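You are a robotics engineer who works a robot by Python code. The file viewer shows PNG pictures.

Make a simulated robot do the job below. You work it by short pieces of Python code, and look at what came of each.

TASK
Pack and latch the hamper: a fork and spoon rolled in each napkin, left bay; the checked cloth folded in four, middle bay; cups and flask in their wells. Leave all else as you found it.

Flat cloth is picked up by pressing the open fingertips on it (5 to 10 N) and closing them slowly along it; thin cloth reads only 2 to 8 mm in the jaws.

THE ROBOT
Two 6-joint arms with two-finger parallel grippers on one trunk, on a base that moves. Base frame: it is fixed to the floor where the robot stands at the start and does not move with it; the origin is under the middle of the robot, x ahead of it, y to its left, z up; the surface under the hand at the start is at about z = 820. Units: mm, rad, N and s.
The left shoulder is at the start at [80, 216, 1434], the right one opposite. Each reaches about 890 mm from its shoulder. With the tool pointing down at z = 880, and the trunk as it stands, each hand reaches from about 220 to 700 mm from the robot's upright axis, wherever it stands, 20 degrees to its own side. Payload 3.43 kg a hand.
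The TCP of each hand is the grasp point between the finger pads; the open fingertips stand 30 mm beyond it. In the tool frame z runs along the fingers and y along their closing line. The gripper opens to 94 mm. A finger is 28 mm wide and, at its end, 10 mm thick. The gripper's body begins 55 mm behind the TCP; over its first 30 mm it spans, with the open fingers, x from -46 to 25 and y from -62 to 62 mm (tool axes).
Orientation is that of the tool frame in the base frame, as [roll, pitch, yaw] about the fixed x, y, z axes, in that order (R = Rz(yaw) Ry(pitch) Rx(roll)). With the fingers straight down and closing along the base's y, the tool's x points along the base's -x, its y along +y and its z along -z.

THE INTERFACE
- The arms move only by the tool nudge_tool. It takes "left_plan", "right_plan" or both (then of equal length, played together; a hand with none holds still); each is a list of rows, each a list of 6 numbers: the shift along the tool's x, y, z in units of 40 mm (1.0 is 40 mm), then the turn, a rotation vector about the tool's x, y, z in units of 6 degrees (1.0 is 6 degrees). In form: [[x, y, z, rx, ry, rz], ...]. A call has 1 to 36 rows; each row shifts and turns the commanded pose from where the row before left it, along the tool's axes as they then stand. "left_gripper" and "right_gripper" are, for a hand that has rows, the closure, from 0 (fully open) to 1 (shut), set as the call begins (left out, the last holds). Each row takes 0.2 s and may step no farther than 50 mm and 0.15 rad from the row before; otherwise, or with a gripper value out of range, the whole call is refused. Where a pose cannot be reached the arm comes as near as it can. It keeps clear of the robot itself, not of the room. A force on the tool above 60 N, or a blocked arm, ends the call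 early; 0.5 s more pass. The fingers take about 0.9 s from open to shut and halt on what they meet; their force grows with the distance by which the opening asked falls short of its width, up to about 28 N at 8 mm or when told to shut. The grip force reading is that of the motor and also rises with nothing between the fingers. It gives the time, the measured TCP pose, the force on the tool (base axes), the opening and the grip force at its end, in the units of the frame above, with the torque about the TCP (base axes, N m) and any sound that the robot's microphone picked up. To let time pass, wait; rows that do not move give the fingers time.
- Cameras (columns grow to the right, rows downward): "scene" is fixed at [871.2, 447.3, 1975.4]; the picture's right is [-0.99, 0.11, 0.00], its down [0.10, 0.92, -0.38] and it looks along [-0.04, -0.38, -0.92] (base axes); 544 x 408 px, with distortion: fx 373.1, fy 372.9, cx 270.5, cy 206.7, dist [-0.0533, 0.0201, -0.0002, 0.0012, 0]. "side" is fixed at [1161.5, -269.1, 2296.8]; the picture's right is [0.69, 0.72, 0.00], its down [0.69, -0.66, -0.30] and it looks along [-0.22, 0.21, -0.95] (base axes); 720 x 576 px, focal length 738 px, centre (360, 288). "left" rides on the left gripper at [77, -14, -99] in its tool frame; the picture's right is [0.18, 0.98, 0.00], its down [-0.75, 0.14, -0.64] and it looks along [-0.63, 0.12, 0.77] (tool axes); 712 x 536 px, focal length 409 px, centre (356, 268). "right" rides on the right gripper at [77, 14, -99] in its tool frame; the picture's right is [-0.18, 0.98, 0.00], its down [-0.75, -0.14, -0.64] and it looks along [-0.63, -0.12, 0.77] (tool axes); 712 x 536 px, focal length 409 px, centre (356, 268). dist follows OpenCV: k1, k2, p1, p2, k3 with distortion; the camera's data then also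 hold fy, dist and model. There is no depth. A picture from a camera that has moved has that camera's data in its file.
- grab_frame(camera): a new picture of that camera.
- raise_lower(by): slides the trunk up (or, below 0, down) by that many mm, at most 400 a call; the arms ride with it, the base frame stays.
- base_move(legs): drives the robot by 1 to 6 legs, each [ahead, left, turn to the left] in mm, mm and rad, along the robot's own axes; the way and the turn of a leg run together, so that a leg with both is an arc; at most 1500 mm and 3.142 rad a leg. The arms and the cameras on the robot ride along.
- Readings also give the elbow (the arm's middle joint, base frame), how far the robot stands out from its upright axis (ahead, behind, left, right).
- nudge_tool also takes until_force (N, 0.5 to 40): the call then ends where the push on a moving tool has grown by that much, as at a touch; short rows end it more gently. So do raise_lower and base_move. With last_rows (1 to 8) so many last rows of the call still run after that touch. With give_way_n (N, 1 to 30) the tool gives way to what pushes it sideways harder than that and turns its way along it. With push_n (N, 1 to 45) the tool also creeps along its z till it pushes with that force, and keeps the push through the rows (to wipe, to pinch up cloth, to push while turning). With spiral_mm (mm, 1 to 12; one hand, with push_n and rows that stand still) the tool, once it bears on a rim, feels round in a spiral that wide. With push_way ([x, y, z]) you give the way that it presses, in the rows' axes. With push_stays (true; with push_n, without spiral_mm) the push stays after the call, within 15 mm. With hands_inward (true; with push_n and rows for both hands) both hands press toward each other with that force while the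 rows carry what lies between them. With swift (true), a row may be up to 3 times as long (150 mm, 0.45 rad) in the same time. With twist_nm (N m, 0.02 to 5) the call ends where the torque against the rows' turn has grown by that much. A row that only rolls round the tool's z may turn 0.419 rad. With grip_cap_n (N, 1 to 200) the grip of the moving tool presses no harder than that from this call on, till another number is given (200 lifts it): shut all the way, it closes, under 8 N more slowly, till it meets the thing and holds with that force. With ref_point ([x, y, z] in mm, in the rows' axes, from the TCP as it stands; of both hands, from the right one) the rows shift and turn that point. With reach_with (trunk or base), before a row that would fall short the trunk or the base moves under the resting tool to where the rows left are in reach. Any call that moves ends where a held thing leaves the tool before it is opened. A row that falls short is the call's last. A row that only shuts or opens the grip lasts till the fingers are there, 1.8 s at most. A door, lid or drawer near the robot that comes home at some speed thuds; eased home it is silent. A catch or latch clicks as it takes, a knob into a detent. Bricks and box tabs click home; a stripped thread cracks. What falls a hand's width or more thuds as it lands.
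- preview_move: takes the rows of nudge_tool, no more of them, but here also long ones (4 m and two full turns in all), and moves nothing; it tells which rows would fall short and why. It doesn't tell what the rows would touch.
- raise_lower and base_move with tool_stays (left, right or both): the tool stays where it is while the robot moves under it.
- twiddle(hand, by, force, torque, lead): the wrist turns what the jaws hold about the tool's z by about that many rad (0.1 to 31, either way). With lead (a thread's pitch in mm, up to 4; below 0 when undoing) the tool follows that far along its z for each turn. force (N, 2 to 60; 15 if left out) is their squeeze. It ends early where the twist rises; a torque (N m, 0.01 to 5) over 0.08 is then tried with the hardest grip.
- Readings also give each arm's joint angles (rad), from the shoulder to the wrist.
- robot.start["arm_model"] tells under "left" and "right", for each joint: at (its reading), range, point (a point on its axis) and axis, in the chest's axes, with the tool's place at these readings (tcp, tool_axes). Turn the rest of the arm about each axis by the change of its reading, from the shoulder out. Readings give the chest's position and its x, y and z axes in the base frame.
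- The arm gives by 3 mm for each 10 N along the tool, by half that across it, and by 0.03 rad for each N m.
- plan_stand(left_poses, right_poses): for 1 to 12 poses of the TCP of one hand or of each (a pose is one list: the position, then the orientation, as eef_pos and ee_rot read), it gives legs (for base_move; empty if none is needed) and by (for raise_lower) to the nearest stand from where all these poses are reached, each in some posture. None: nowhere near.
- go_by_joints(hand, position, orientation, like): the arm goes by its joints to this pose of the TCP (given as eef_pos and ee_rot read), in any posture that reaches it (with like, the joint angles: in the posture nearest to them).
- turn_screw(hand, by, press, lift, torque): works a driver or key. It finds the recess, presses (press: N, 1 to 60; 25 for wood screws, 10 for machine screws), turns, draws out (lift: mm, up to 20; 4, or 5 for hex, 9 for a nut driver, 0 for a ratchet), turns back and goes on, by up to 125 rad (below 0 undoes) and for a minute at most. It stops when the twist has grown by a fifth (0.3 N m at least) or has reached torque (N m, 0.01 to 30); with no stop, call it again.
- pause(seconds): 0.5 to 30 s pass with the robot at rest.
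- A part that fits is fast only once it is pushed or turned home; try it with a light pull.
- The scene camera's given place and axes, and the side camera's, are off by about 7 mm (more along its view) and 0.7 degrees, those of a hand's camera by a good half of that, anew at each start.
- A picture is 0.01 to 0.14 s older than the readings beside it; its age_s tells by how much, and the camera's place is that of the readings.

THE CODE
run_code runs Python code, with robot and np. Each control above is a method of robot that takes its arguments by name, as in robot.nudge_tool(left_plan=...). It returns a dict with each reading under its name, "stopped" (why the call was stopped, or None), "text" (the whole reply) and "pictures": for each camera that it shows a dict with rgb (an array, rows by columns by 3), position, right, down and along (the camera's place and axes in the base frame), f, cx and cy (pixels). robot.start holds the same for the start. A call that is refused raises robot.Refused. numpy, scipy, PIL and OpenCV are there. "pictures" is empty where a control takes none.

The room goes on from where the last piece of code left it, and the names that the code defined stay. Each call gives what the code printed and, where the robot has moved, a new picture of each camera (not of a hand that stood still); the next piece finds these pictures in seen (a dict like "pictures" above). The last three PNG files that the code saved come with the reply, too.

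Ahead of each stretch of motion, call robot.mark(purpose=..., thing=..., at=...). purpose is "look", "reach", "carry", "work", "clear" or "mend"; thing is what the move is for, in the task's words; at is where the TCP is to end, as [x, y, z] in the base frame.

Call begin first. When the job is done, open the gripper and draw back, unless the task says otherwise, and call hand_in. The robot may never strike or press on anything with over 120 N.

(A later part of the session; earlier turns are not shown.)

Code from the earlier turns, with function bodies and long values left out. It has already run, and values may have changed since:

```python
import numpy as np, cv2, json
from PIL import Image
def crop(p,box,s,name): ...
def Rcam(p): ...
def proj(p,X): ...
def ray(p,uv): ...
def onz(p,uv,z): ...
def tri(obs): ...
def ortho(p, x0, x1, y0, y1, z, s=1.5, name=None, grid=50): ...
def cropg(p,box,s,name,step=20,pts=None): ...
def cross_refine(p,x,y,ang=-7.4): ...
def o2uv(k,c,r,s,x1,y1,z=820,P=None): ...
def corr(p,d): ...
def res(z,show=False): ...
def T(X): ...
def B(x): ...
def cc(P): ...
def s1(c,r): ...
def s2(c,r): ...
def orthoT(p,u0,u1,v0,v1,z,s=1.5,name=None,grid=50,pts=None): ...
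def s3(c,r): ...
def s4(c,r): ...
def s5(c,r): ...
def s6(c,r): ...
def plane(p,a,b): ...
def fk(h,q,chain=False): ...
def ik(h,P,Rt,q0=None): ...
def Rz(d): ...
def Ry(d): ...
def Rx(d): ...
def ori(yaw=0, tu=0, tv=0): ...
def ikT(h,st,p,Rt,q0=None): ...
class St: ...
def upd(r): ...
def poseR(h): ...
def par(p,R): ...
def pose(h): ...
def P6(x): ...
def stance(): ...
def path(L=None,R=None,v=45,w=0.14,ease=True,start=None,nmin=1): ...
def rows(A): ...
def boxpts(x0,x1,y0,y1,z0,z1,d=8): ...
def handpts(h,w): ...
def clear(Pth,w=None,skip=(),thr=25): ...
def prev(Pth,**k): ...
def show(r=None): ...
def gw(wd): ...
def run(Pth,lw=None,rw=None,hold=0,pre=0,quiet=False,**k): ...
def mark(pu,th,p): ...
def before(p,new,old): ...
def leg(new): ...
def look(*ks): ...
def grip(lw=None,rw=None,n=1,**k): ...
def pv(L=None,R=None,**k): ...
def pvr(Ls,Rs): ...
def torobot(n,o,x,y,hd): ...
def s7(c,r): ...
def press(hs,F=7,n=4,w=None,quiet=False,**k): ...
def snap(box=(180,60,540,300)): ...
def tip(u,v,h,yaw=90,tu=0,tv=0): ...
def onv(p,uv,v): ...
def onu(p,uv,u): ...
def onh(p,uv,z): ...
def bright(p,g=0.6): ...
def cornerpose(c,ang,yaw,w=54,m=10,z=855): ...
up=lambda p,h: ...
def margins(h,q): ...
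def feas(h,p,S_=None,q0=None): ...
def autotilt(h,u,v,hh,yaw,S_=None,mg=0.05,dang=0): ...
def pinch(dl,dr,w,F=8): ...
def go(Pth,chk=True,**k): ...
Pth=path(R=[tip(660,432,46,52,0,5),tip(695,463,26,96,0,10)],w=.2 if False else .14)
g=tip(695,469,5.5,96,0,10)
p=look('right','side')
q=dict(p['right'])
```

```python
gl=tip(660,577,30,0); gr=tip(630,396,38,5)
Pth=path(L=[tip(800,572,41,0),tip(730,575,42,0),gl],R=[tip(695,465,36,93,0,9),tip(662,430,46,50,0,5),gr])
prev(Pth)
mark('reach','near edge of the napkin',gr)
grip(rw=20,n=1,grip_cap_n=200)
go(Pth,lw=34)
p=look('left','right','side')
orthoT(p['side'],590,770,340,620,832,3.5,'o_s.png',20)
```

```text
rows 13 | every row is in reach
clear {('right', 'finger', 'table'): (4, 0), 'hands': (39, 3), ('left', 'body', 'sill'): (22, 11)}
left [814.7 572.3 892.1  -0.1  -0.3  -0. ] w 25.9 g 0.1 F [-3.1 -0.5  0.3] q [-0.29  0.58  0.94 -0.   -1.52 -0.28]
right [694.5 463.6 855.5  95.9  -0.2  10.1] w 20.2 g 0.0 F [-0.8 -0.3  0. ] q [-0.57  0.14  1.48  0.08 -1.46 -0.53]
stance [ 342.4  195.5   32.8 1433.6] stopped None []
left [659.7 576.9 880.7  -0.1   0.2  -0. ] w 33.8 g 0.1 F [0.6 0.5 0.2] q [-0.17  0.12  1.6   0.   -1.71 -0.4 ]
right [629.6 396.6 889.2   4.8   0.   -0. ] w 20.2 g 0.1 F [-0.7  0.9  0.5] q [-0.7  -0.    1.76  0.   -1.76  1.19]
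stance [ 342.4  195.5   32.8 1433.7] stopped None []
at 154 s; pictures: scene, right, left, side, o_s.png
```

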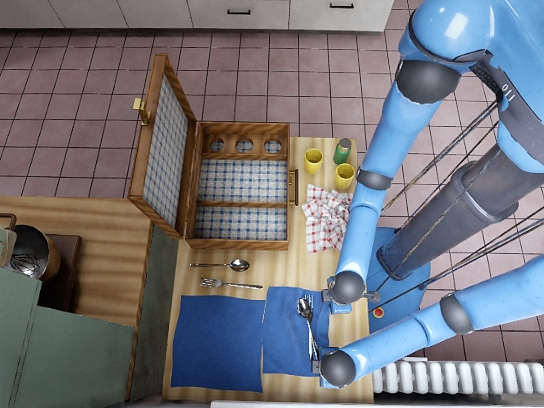

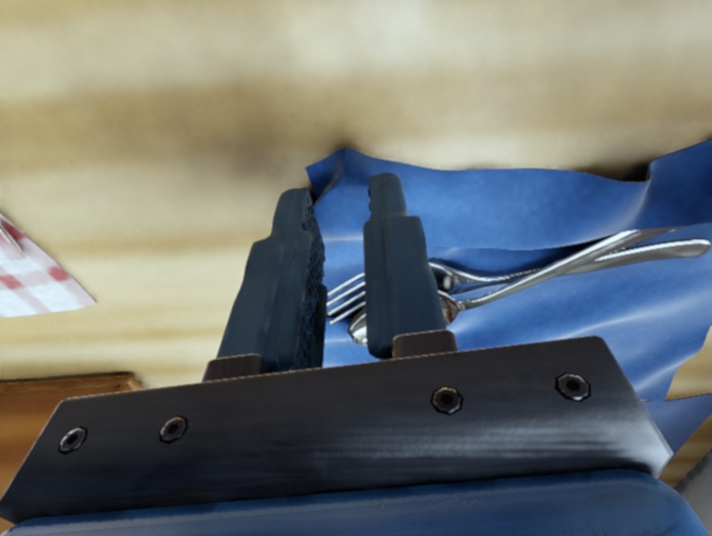

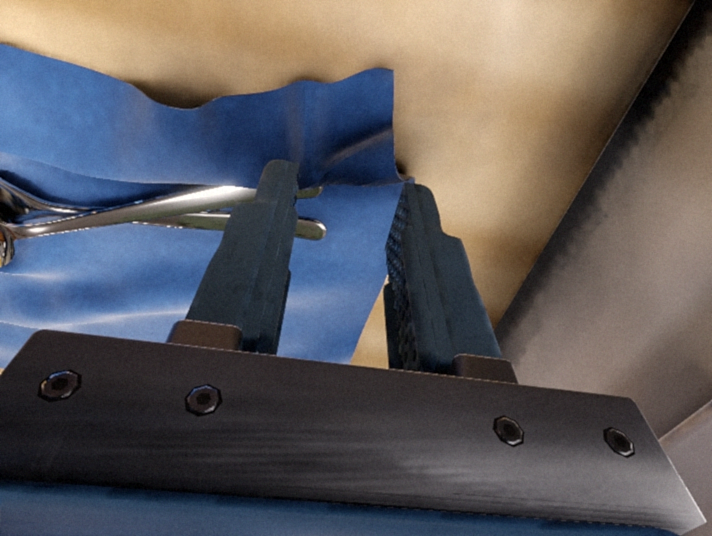

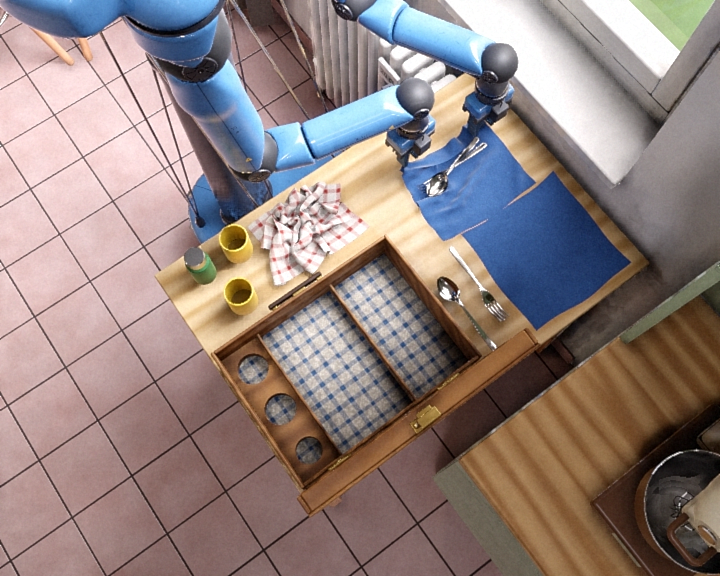

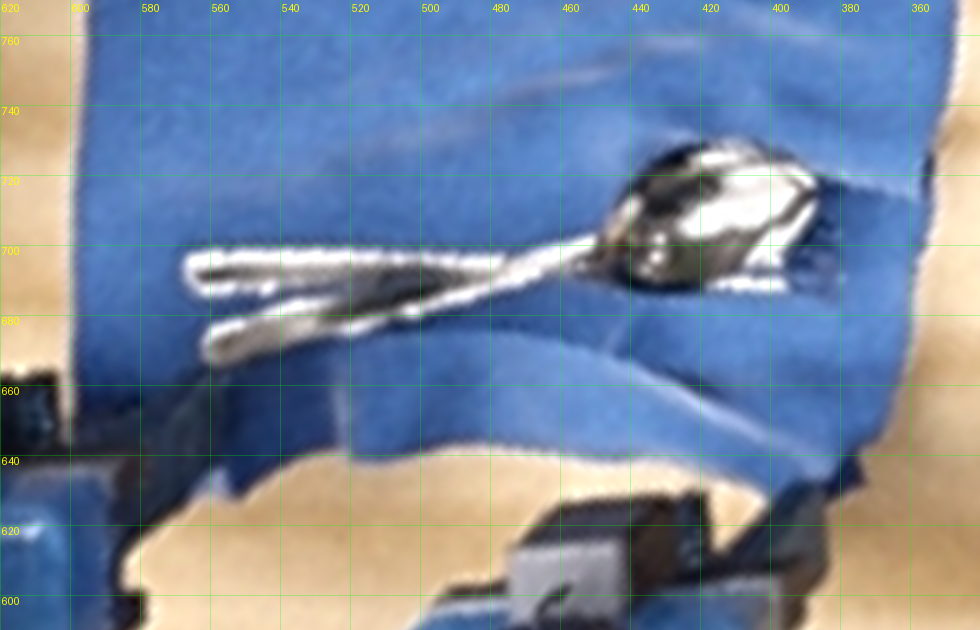

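```python
p=look('left','right','side','scene')
cropg(bright(p['left'],0.6),(150,30,450,250),3.4,'l.png')
cropg(bright(p['right'],0.6),(240,110,540,330),3.4,'r.png')
ims=[]
for k in('left','right','side','scene'):
    q=dict(p[k]); q['rgb']=bright(p[k],0.7)
    orthoT(q,600,720,350,620,828,3,'t.png',20); ims.append(np.array(Image.open('t.png').convert('RGB')))
Image.fromarray(np.vstack([np.hstack(ims[:2]),np.hstack(ims[2:])])).save('t.png')
```

```text
at 154 s; pictures: l.png, r.png, t.png
```

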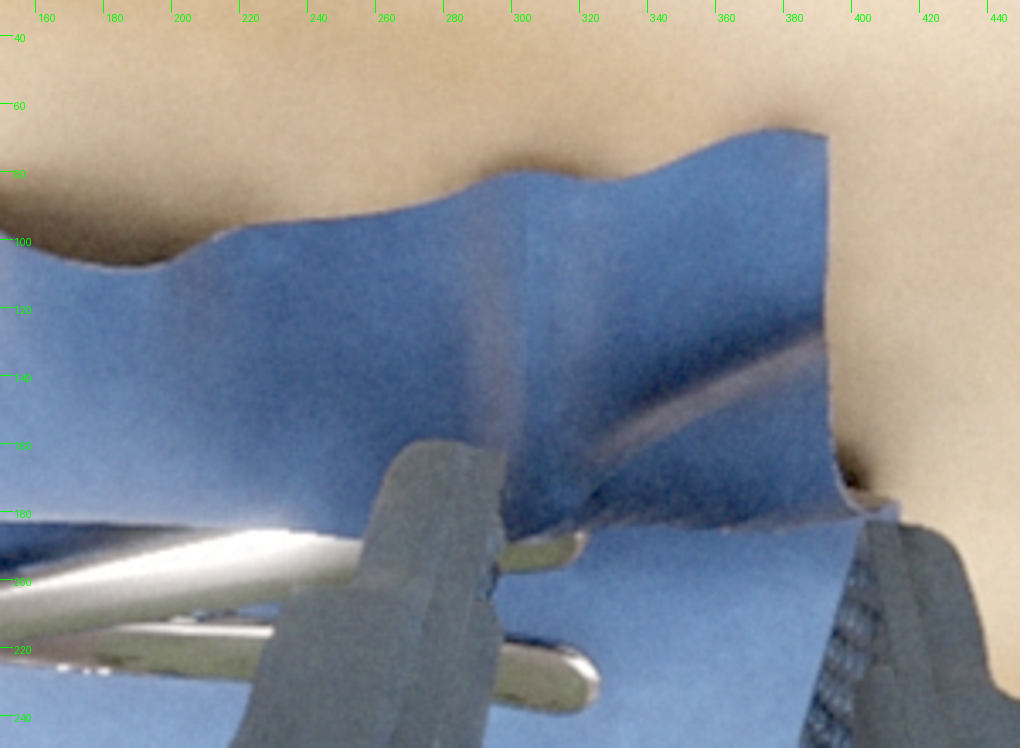

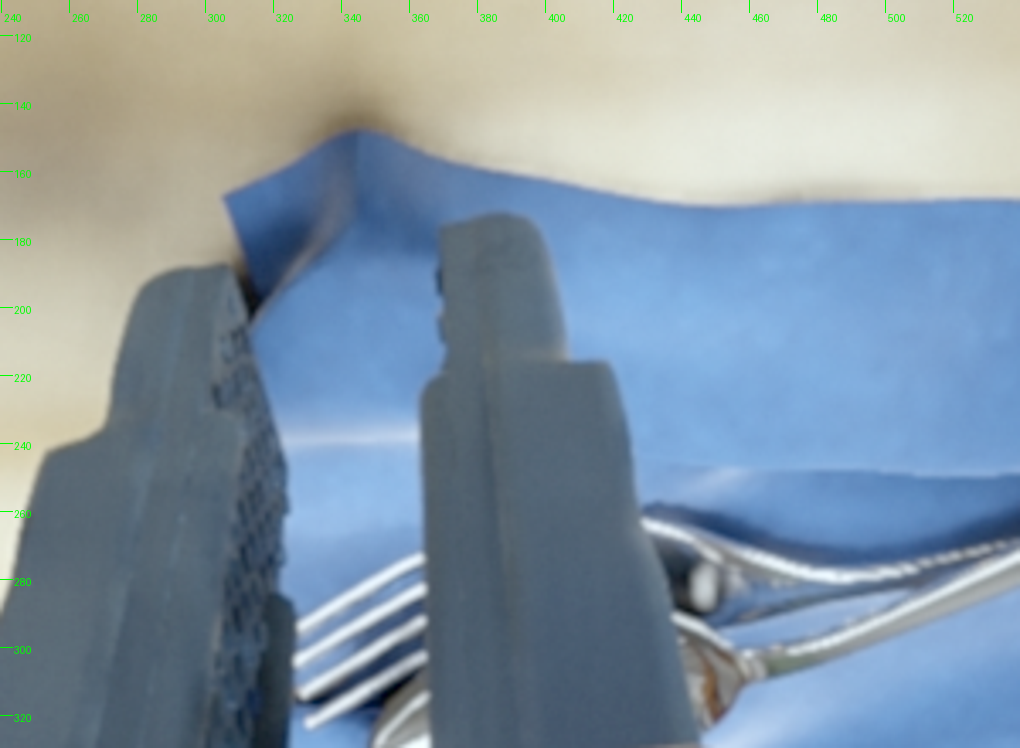

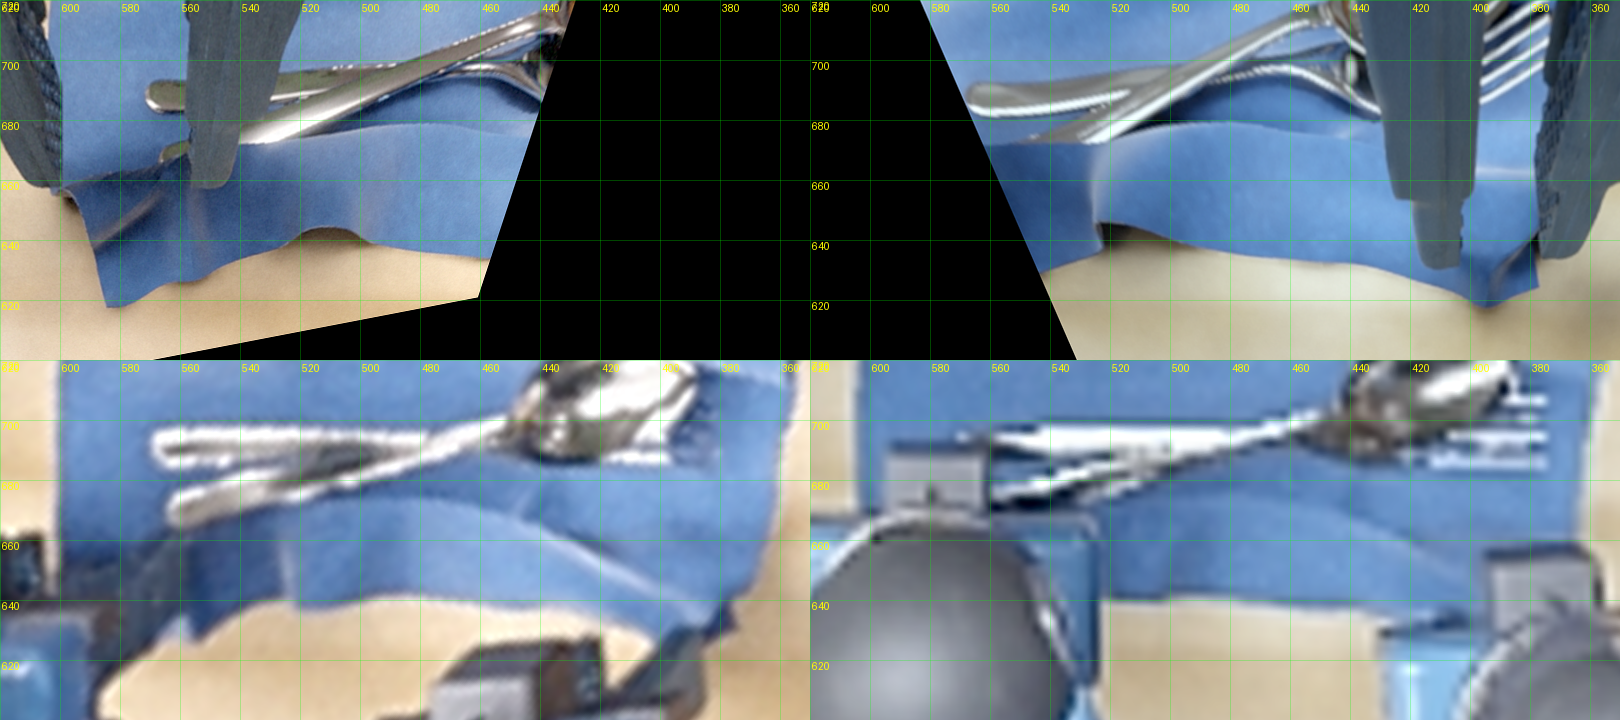

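```python
pA=p
gl=tip(629,556,9,14); gr=tip(624,392,17,0)
Pth=path(L=[gl],R=[gr],v=30)
prev(Pth)
go(Pth,lw=48,rw=30)
p=look('left','right','side')
cropg(bright(p['left'],0.6),(150,60,450,280),3.4,'l.png')
cropg(bright(p['right'],0.6),(240,110,540,330),3.4,'r.png')
```

```text
rows 3 | every row is in reach
clear {('left', 'body', 'sill'): (22, 0), ('left', 'finger', 'table'): (10, 3), ('right', 'finger', 'table'): (18, 3), 'hands': (36, 3), ('left', 'finger', 'radiator'): (23, 3)}
left [629.  556.  860.4  13.9   0.1   0.1] w 47.9 g 0.0 F [-0.6 -0.4 -0.1] q [-0.19  0.02  1.65 -0.   -1.66 -0.14]
right [623.7 391.3 867.4   0.2   0.   -0.1] w 30.2 g 0.1 F [-1.8  1.1  1.6] q [-0.71 -0.02  1.72  0.   -1.7   1.28]
stance [ 342.4  195.4   32.8 1433.7] stopped None []
at 155 s; pictures: scene, right, left, side, l.png, r.png
```

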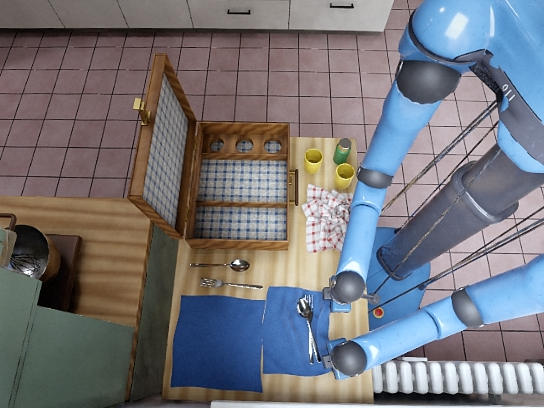

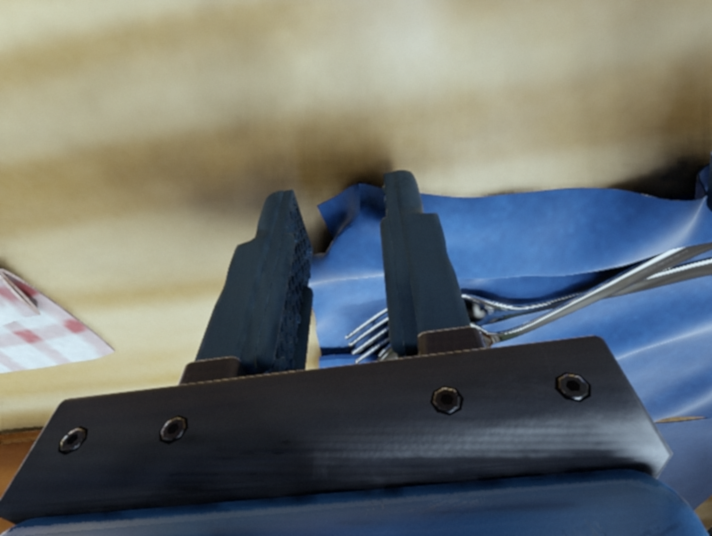

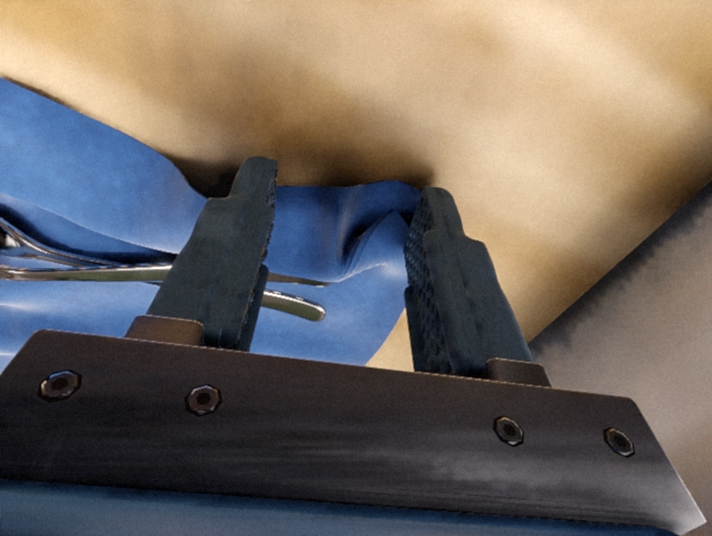

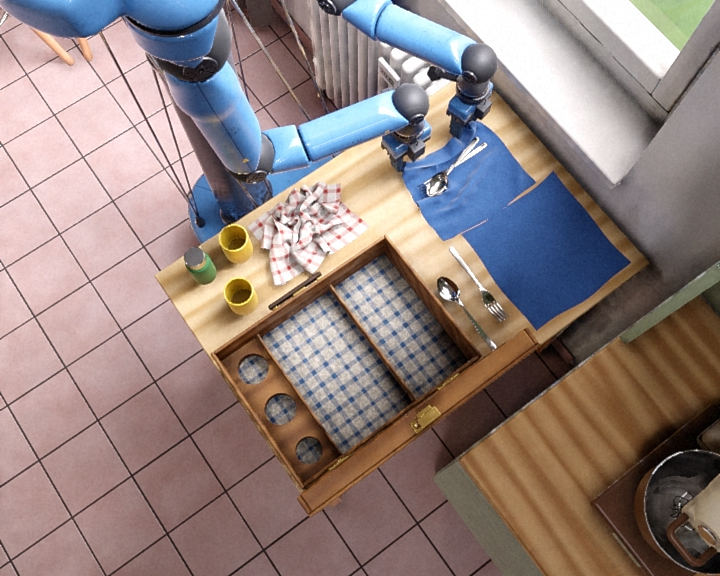

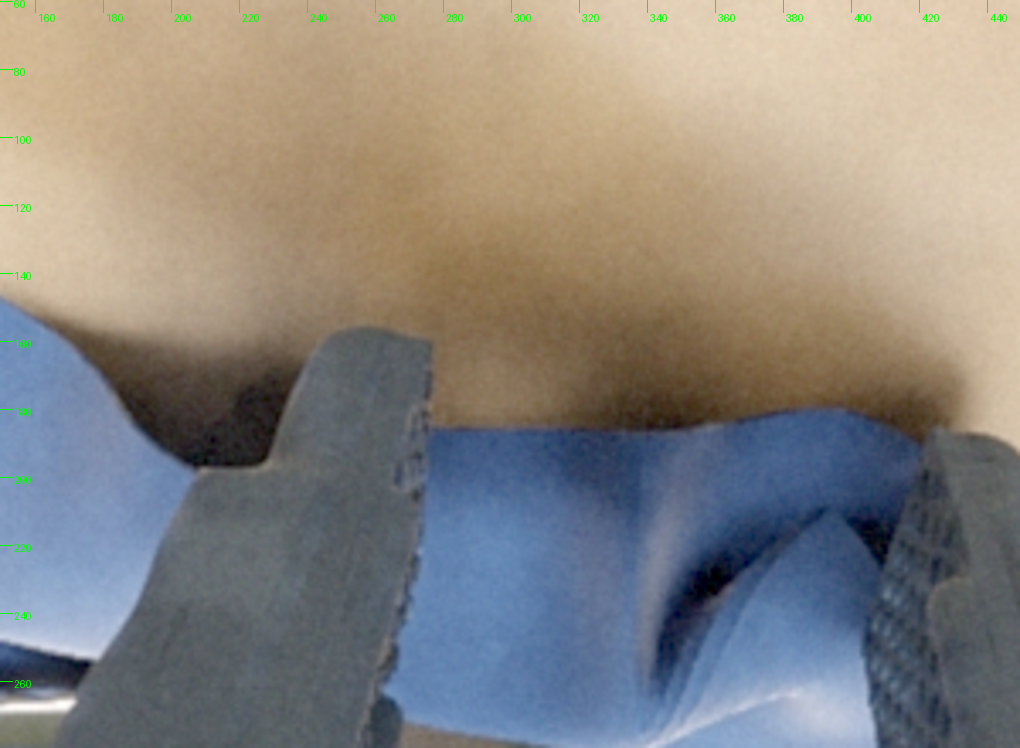

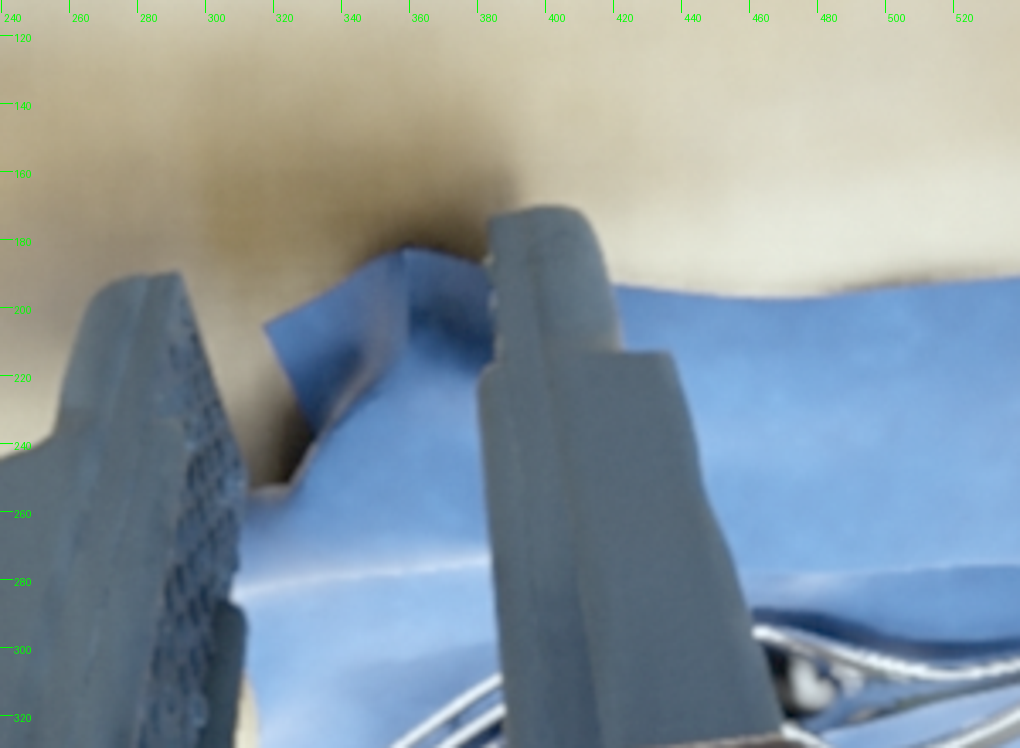

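```python
for a,b in[((345,147.5),(358,182)),((305,167),(317,205))]:
    X,e=tri([(pA['right'],a),(p['right'],b)]); print(np.round(T(X),1),np.round(e,1))
for a,b in[((303,80),(335,186)),((378,67),(393,180)),((185,108),(213,197))]:
    X,e=tri([(pA['left'],a),(p['left'],b)]); print(np.round(T(X),1),np.round(e,1))
ims=[]
for k in('left','right'):
    q=dict(p[k]); q['rgb']=bright(p[k],0.7)
    orthoT(q,590,720,350,620,824,4,'t.png',20); ims.append(np.array(Image.open('t.png').convert('RGB')))
Image.fromarray(np.vstack(ims)).save('t.png')
```

```text
[622.  394.  817.1] [0.2 0.2]
[628.8 375.2 818.2] [0.1 0.1]
[632.4 552.9 810.5] [1.1 1.1]
[629.1 581.3 787.2] [2.9 2.9]
[645.6 512.4 827.3] [1.9 1.9]
at 155 s; pictures: t.png
```

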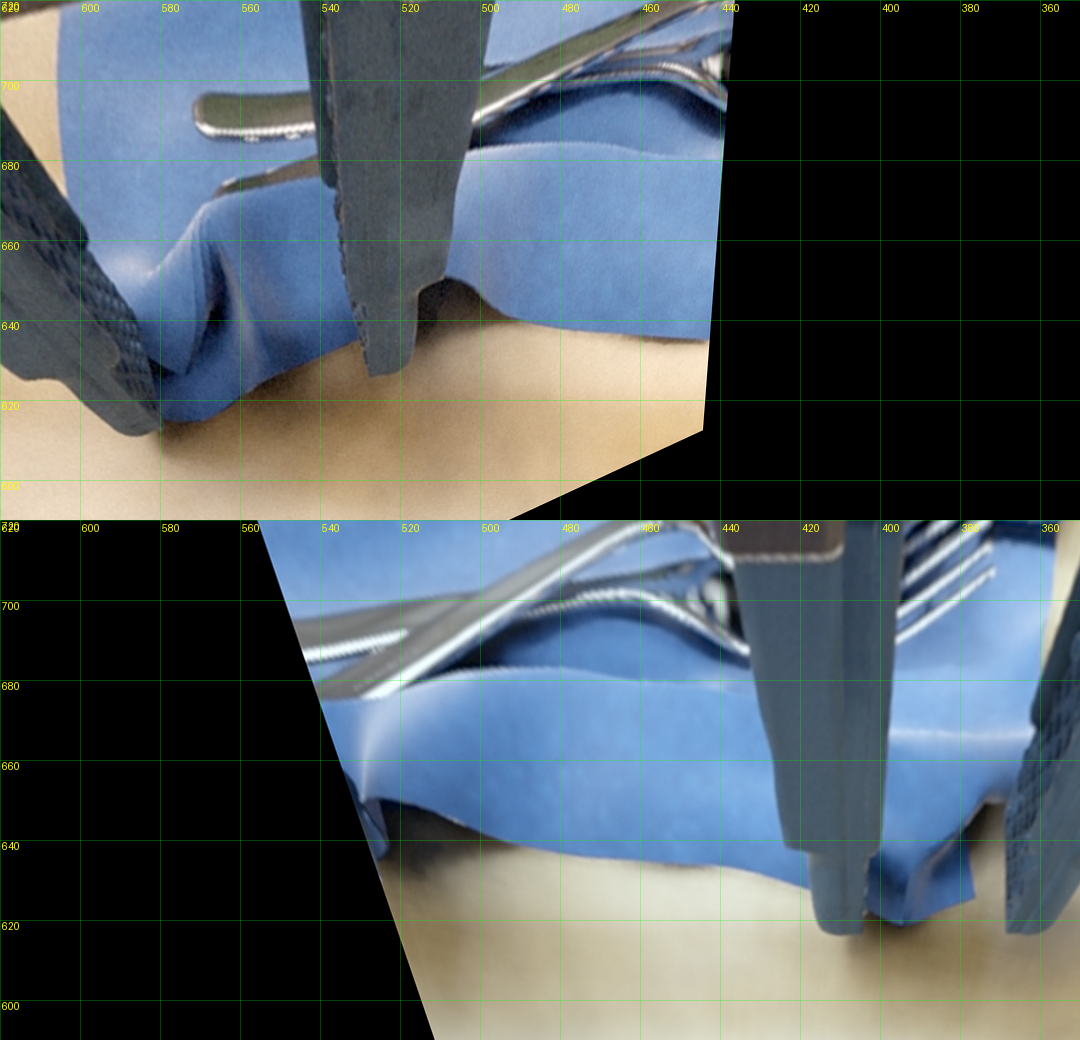

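```python
gl=tip(629,557,3,11); gr=tip(631,408,3,-6)
Pth=path(L=[tip(629,556.5,7,12),gl],R=[tip(630,406,13,-5),gr],v=20)
prev(Pth,w={'left':48,'right':48},skip=('table',))
r=go(Pth,rw=48,quiet=True)
if r:
    press(['left','right'],7,4)
    mark('work','near edge of the napkin',gr)
    pinch([0,-2,0],[0,2,0],48,8)
    Image.fromarray(snap()).save('t.png')
```

```text
rows 3 | every row is in reach
clear {('left', 'finger', 'radiator'): (18, 3), 'hands': (19, 3)}
left [628.9 556.8 851.6  11.3  -0.2   0.2] w 47.9 g 0.0 F [-1.8 -0.4  6.8] q [-0.19  0.02  1.61 -0.   -1.64 -0.19]
right [630.9 408.  851.5  -6.    0.    0.1] w 48.2 g 0.3 F [-2.1  0.3  8.5] q [-0.71  0.03  1.61  0.   -1.64  1.38]
stance [ 341.4  194.7   32.9 1433.8] stopped None []
left [629.9 555.4 851.7  10.8  -0.1   0. ] w 10.1 g 4.5 F [-2.4 -0.8  9.7] q [-0.19  0.02  1.61  0.   -1.64 -0.19]
right [630.8 409.4 851.3  -6.1   0.3   0.1] w 10.4 g 9.9 F [-1.5  0.   7.8] q [-0.71  0.03  1.6  -0.   -1.63  1.39]
stance [ 340.9  194.1   32.8 1433.7] stopped None []
t 165.0
at 165 s; pictures: scene, right, left, side, t.png
```

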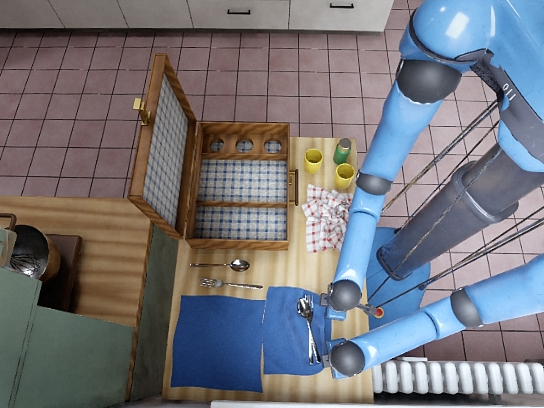

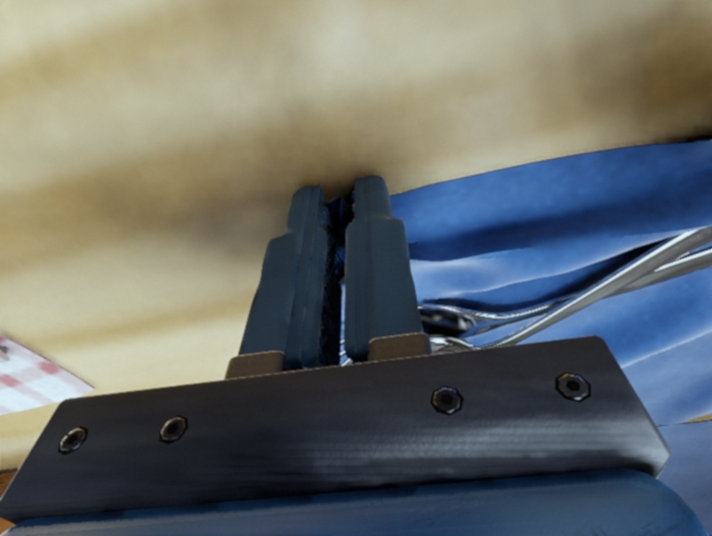

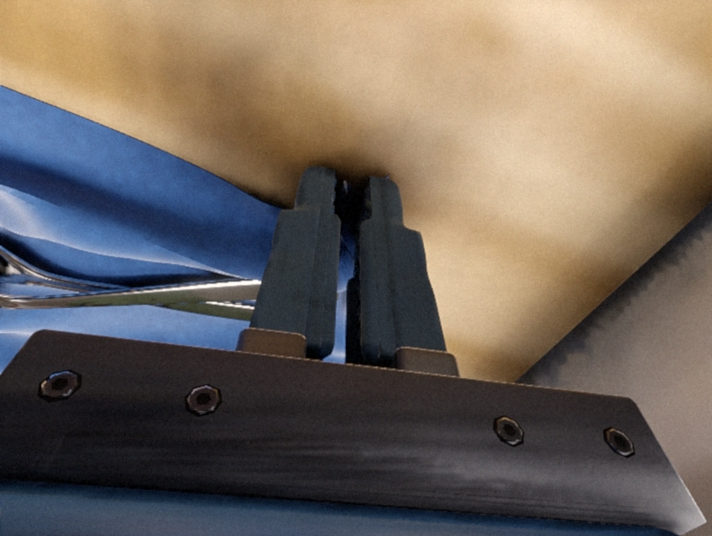

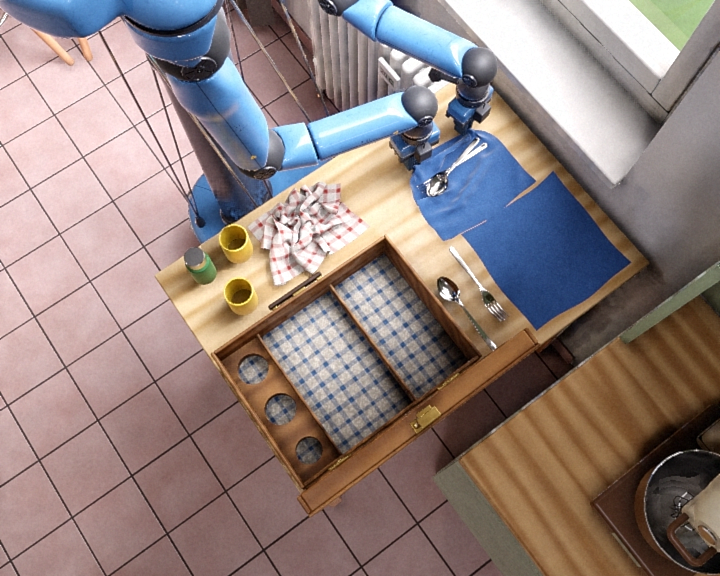

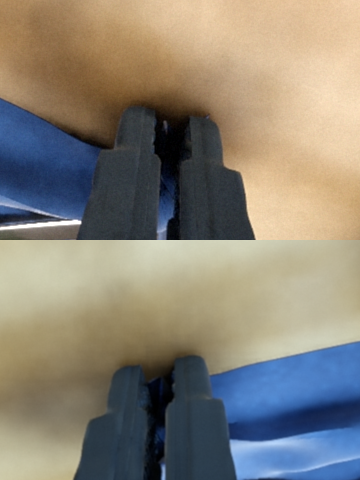

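```python
l,r_=pose('left'),pose('right')
run(path(L=[l+P6([0,-1.5,.5])],R=[r_+P6([0,1.5,.5])],nmin=3,ease=False),lw=0,rw=0,grip_cap_n=200,hold=1)
Pth=path(L=[tip(629,555,22,8),tip(645,555,42,4),tip(675,555,46,0)],R=[tip(632,410,22,-4),tip(655,410,44,-2),tip(690,410,48,0)],v=22)
prev(Pth,skip=('table',))
go(Pth)
p=look('side'); orthoT(p['side'],590,850,330,630,832,3,'o_s.png',20)
```

```text
left [629.5 554.1 851.9  10.8   0.1   0.1] w 2.5 g 27.8 F [-0.4  0.6  7.2] q [-0.19  0.02  1.62 -0.   -1.64 -0.19]
right [630.9 411.1 851.4  -6.1   0.3   0.3] w 8.6 g 21.7 F [-2.5 -0.1  6.2] q [-0.71  0.03  1.6  -0.   -1.63  1.39]
stance [ 341.5  194.7   32.9 1433.7] stopped None []
rows 6 | every row is in reach
clear {('left', 'finger', 'radiator'): (20, 0), 'hands': (14, 0)}
left [674.7 554.9 893.2   0.5  -0.3  -0.1] w 2.5 g 28.0 F [-0.9 -0.5 -0.8] q [-0.23  0.14  1.6   0.   -1.75 -0.33]
right [691.  410.  896.7  -0.1  -0.4  -0.2] w 8.6 g 21.8 F [-3.3  0.3 -2. ] q [-0.56  0.1   1.67  0.   -1.77  1.13]
stance [ 342.4  195.4   32.9 1433.7] stopped None []
at 168 s; pictures: scene, right, left, side, o_s.png
```

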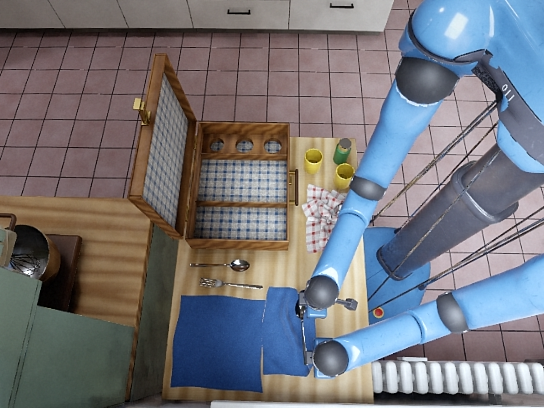

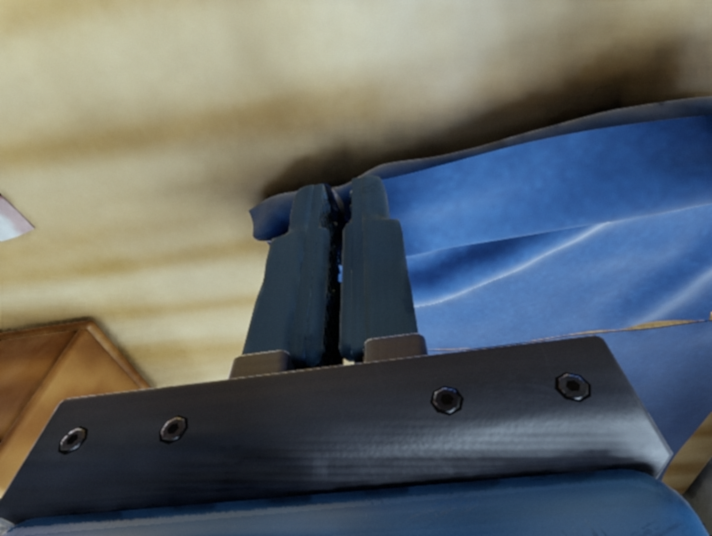

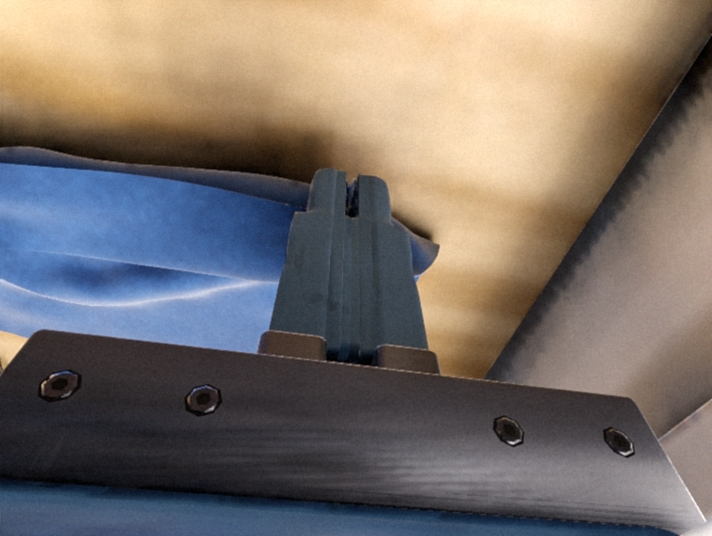

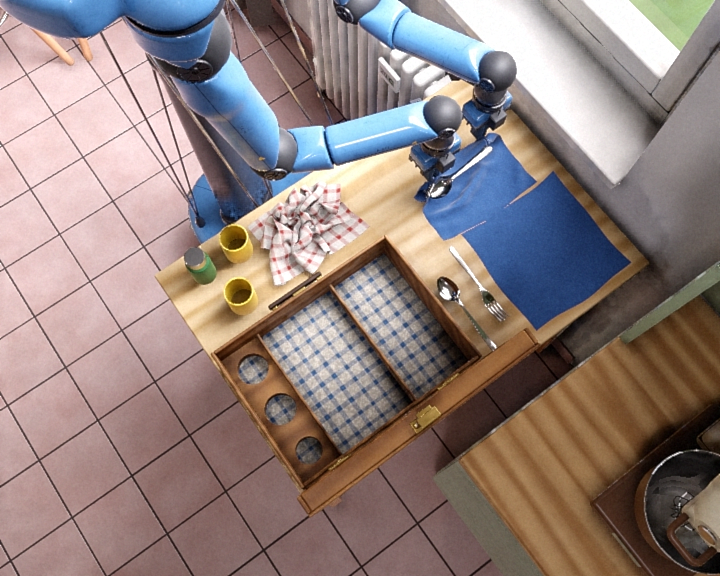

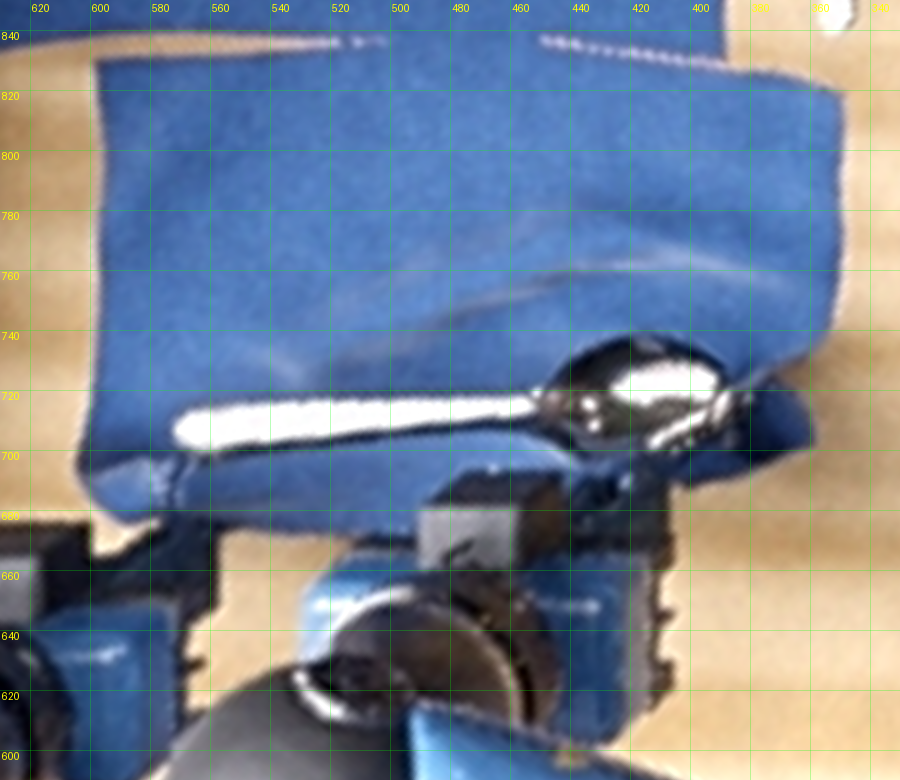

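```python
p=look('side','scene','left','right')
ims=[]
for k in('side','scene'):
    q=dict(p[k]); q['rgb']=bright(p[k],0.8)
    orthoT(q,650,780,340,620,832,4,'t.png',20); ims.append(np.array(Image.open('t.png').convert('RGB')))
Image.fromarray(np.vstack(ims)).save('t.png')
ims=[]
for k in('left','right'):
    q=dict(p[k]); q['rgb']=bright(p[k],0.7)
    orthoT(q,640,770,340,620,860,4,'t2.png',20); ims.append(np.array(Image.open('t2.png').convert('RGB')))
Image.fromarray(np.vstack(ims)).save('t2.png')
```

```text
at 168 s; pictures: t.png, t2.png
```

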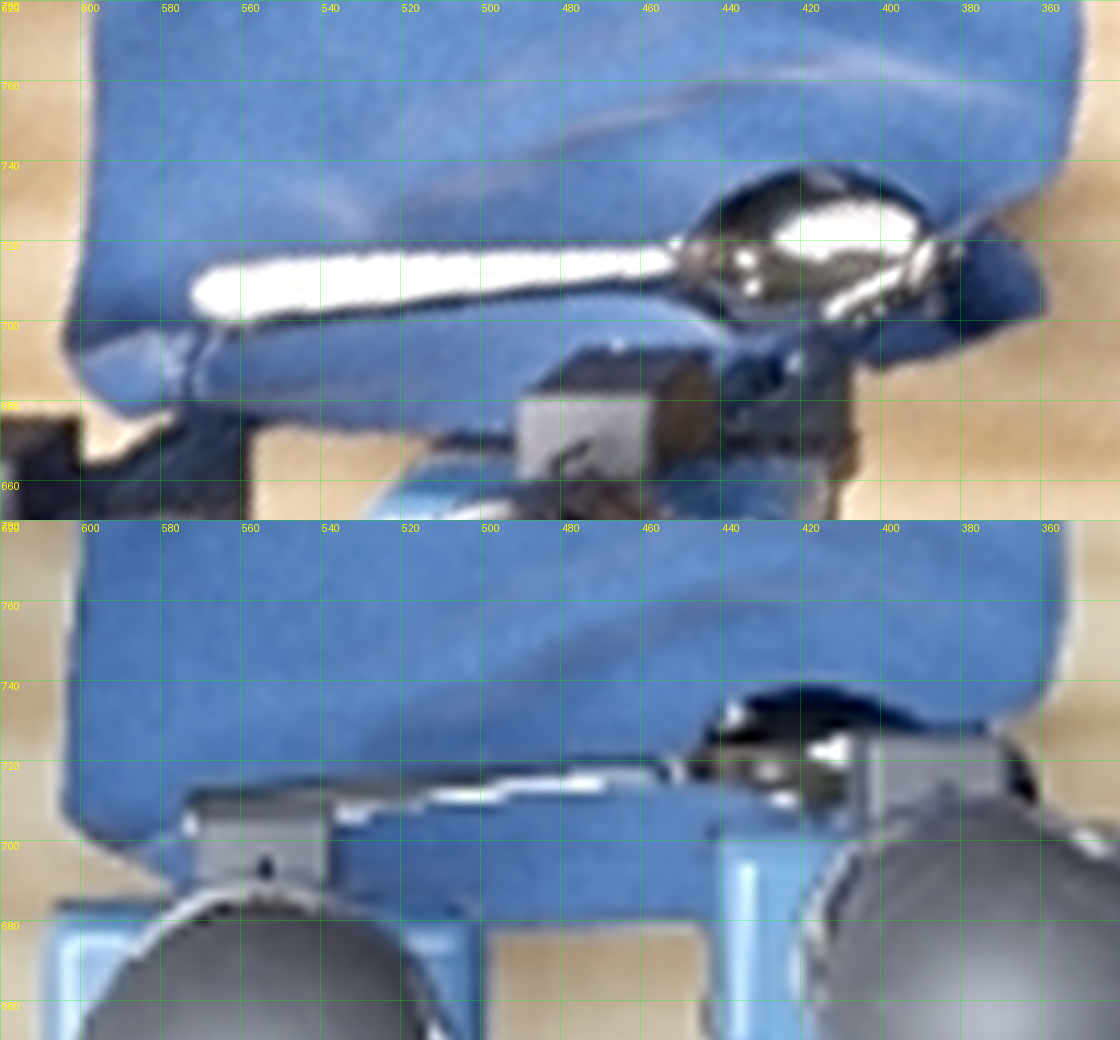

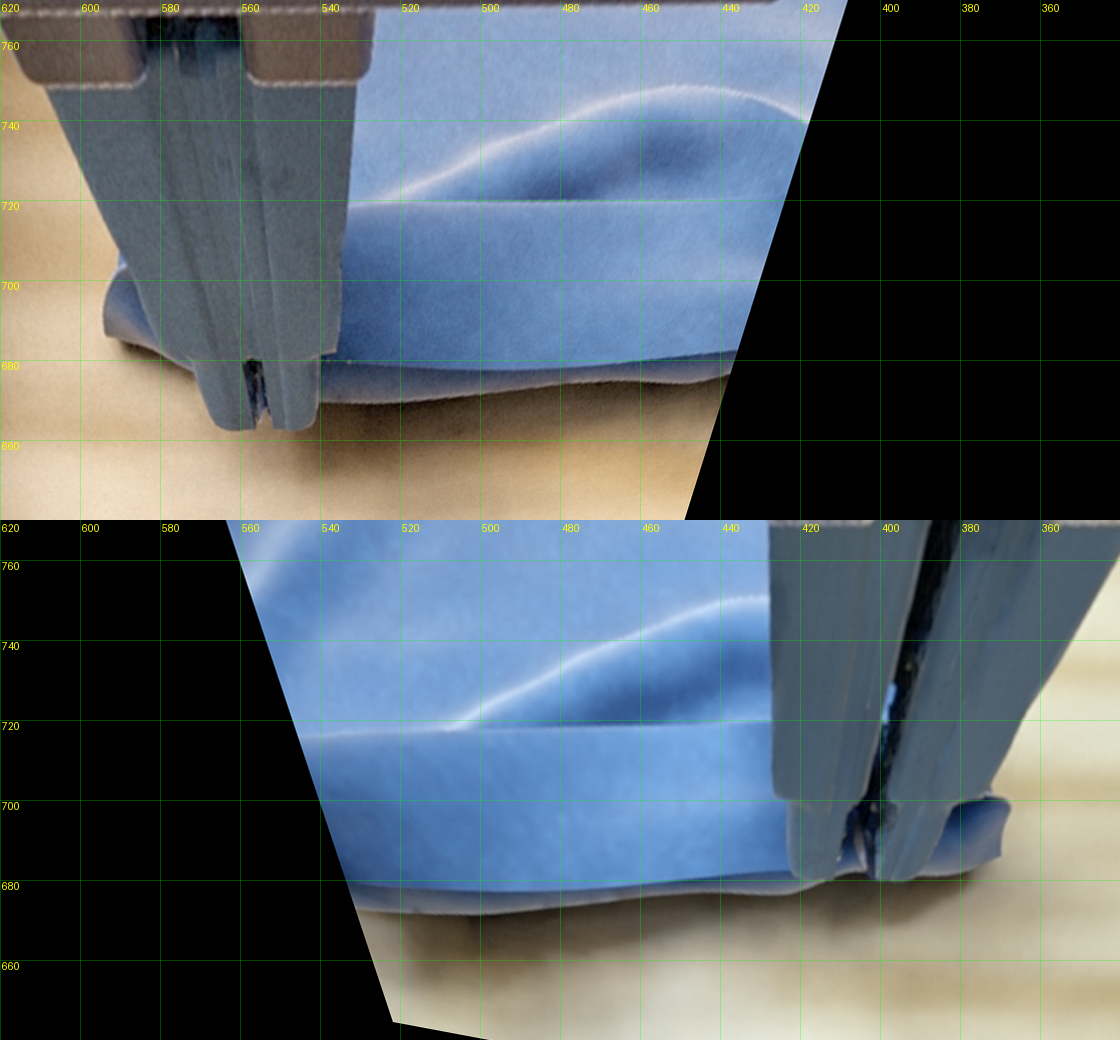

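```python
Pth=path(L=[tip(695,555,34,0),tip(711,555,15,0)],R=[tip(708,410,40,0),tip(722,410,27,0)],v=18)
mark('work','near edge of the napkin',Pth['right'][-1])
go(Pth)
p=look('side','left','right'); orthoT(p['side'],590,850,330,630,832,3,'o_s.png',20)
```

```text
left [711.  554.8 866.6   0.1   0.   -0.1] w 2.5 g 27.5 F [-1.  -1.4  2.2] q [-0.26  0.24  1.39  0.   -1.63 -0.31]
right [721.7 411.  879.2  -0.1   0.1  -0.2] w 8.6 g 21.8 F [-2.8  0.6  5. ] q [-0.49  0.13  1.57 -0.   -1.7   1.07]
stance [ 341.7  195.1   32.9 1433.7] stopped None []
at 169 s; pictures: scene, right, left, side, o_s.png
```

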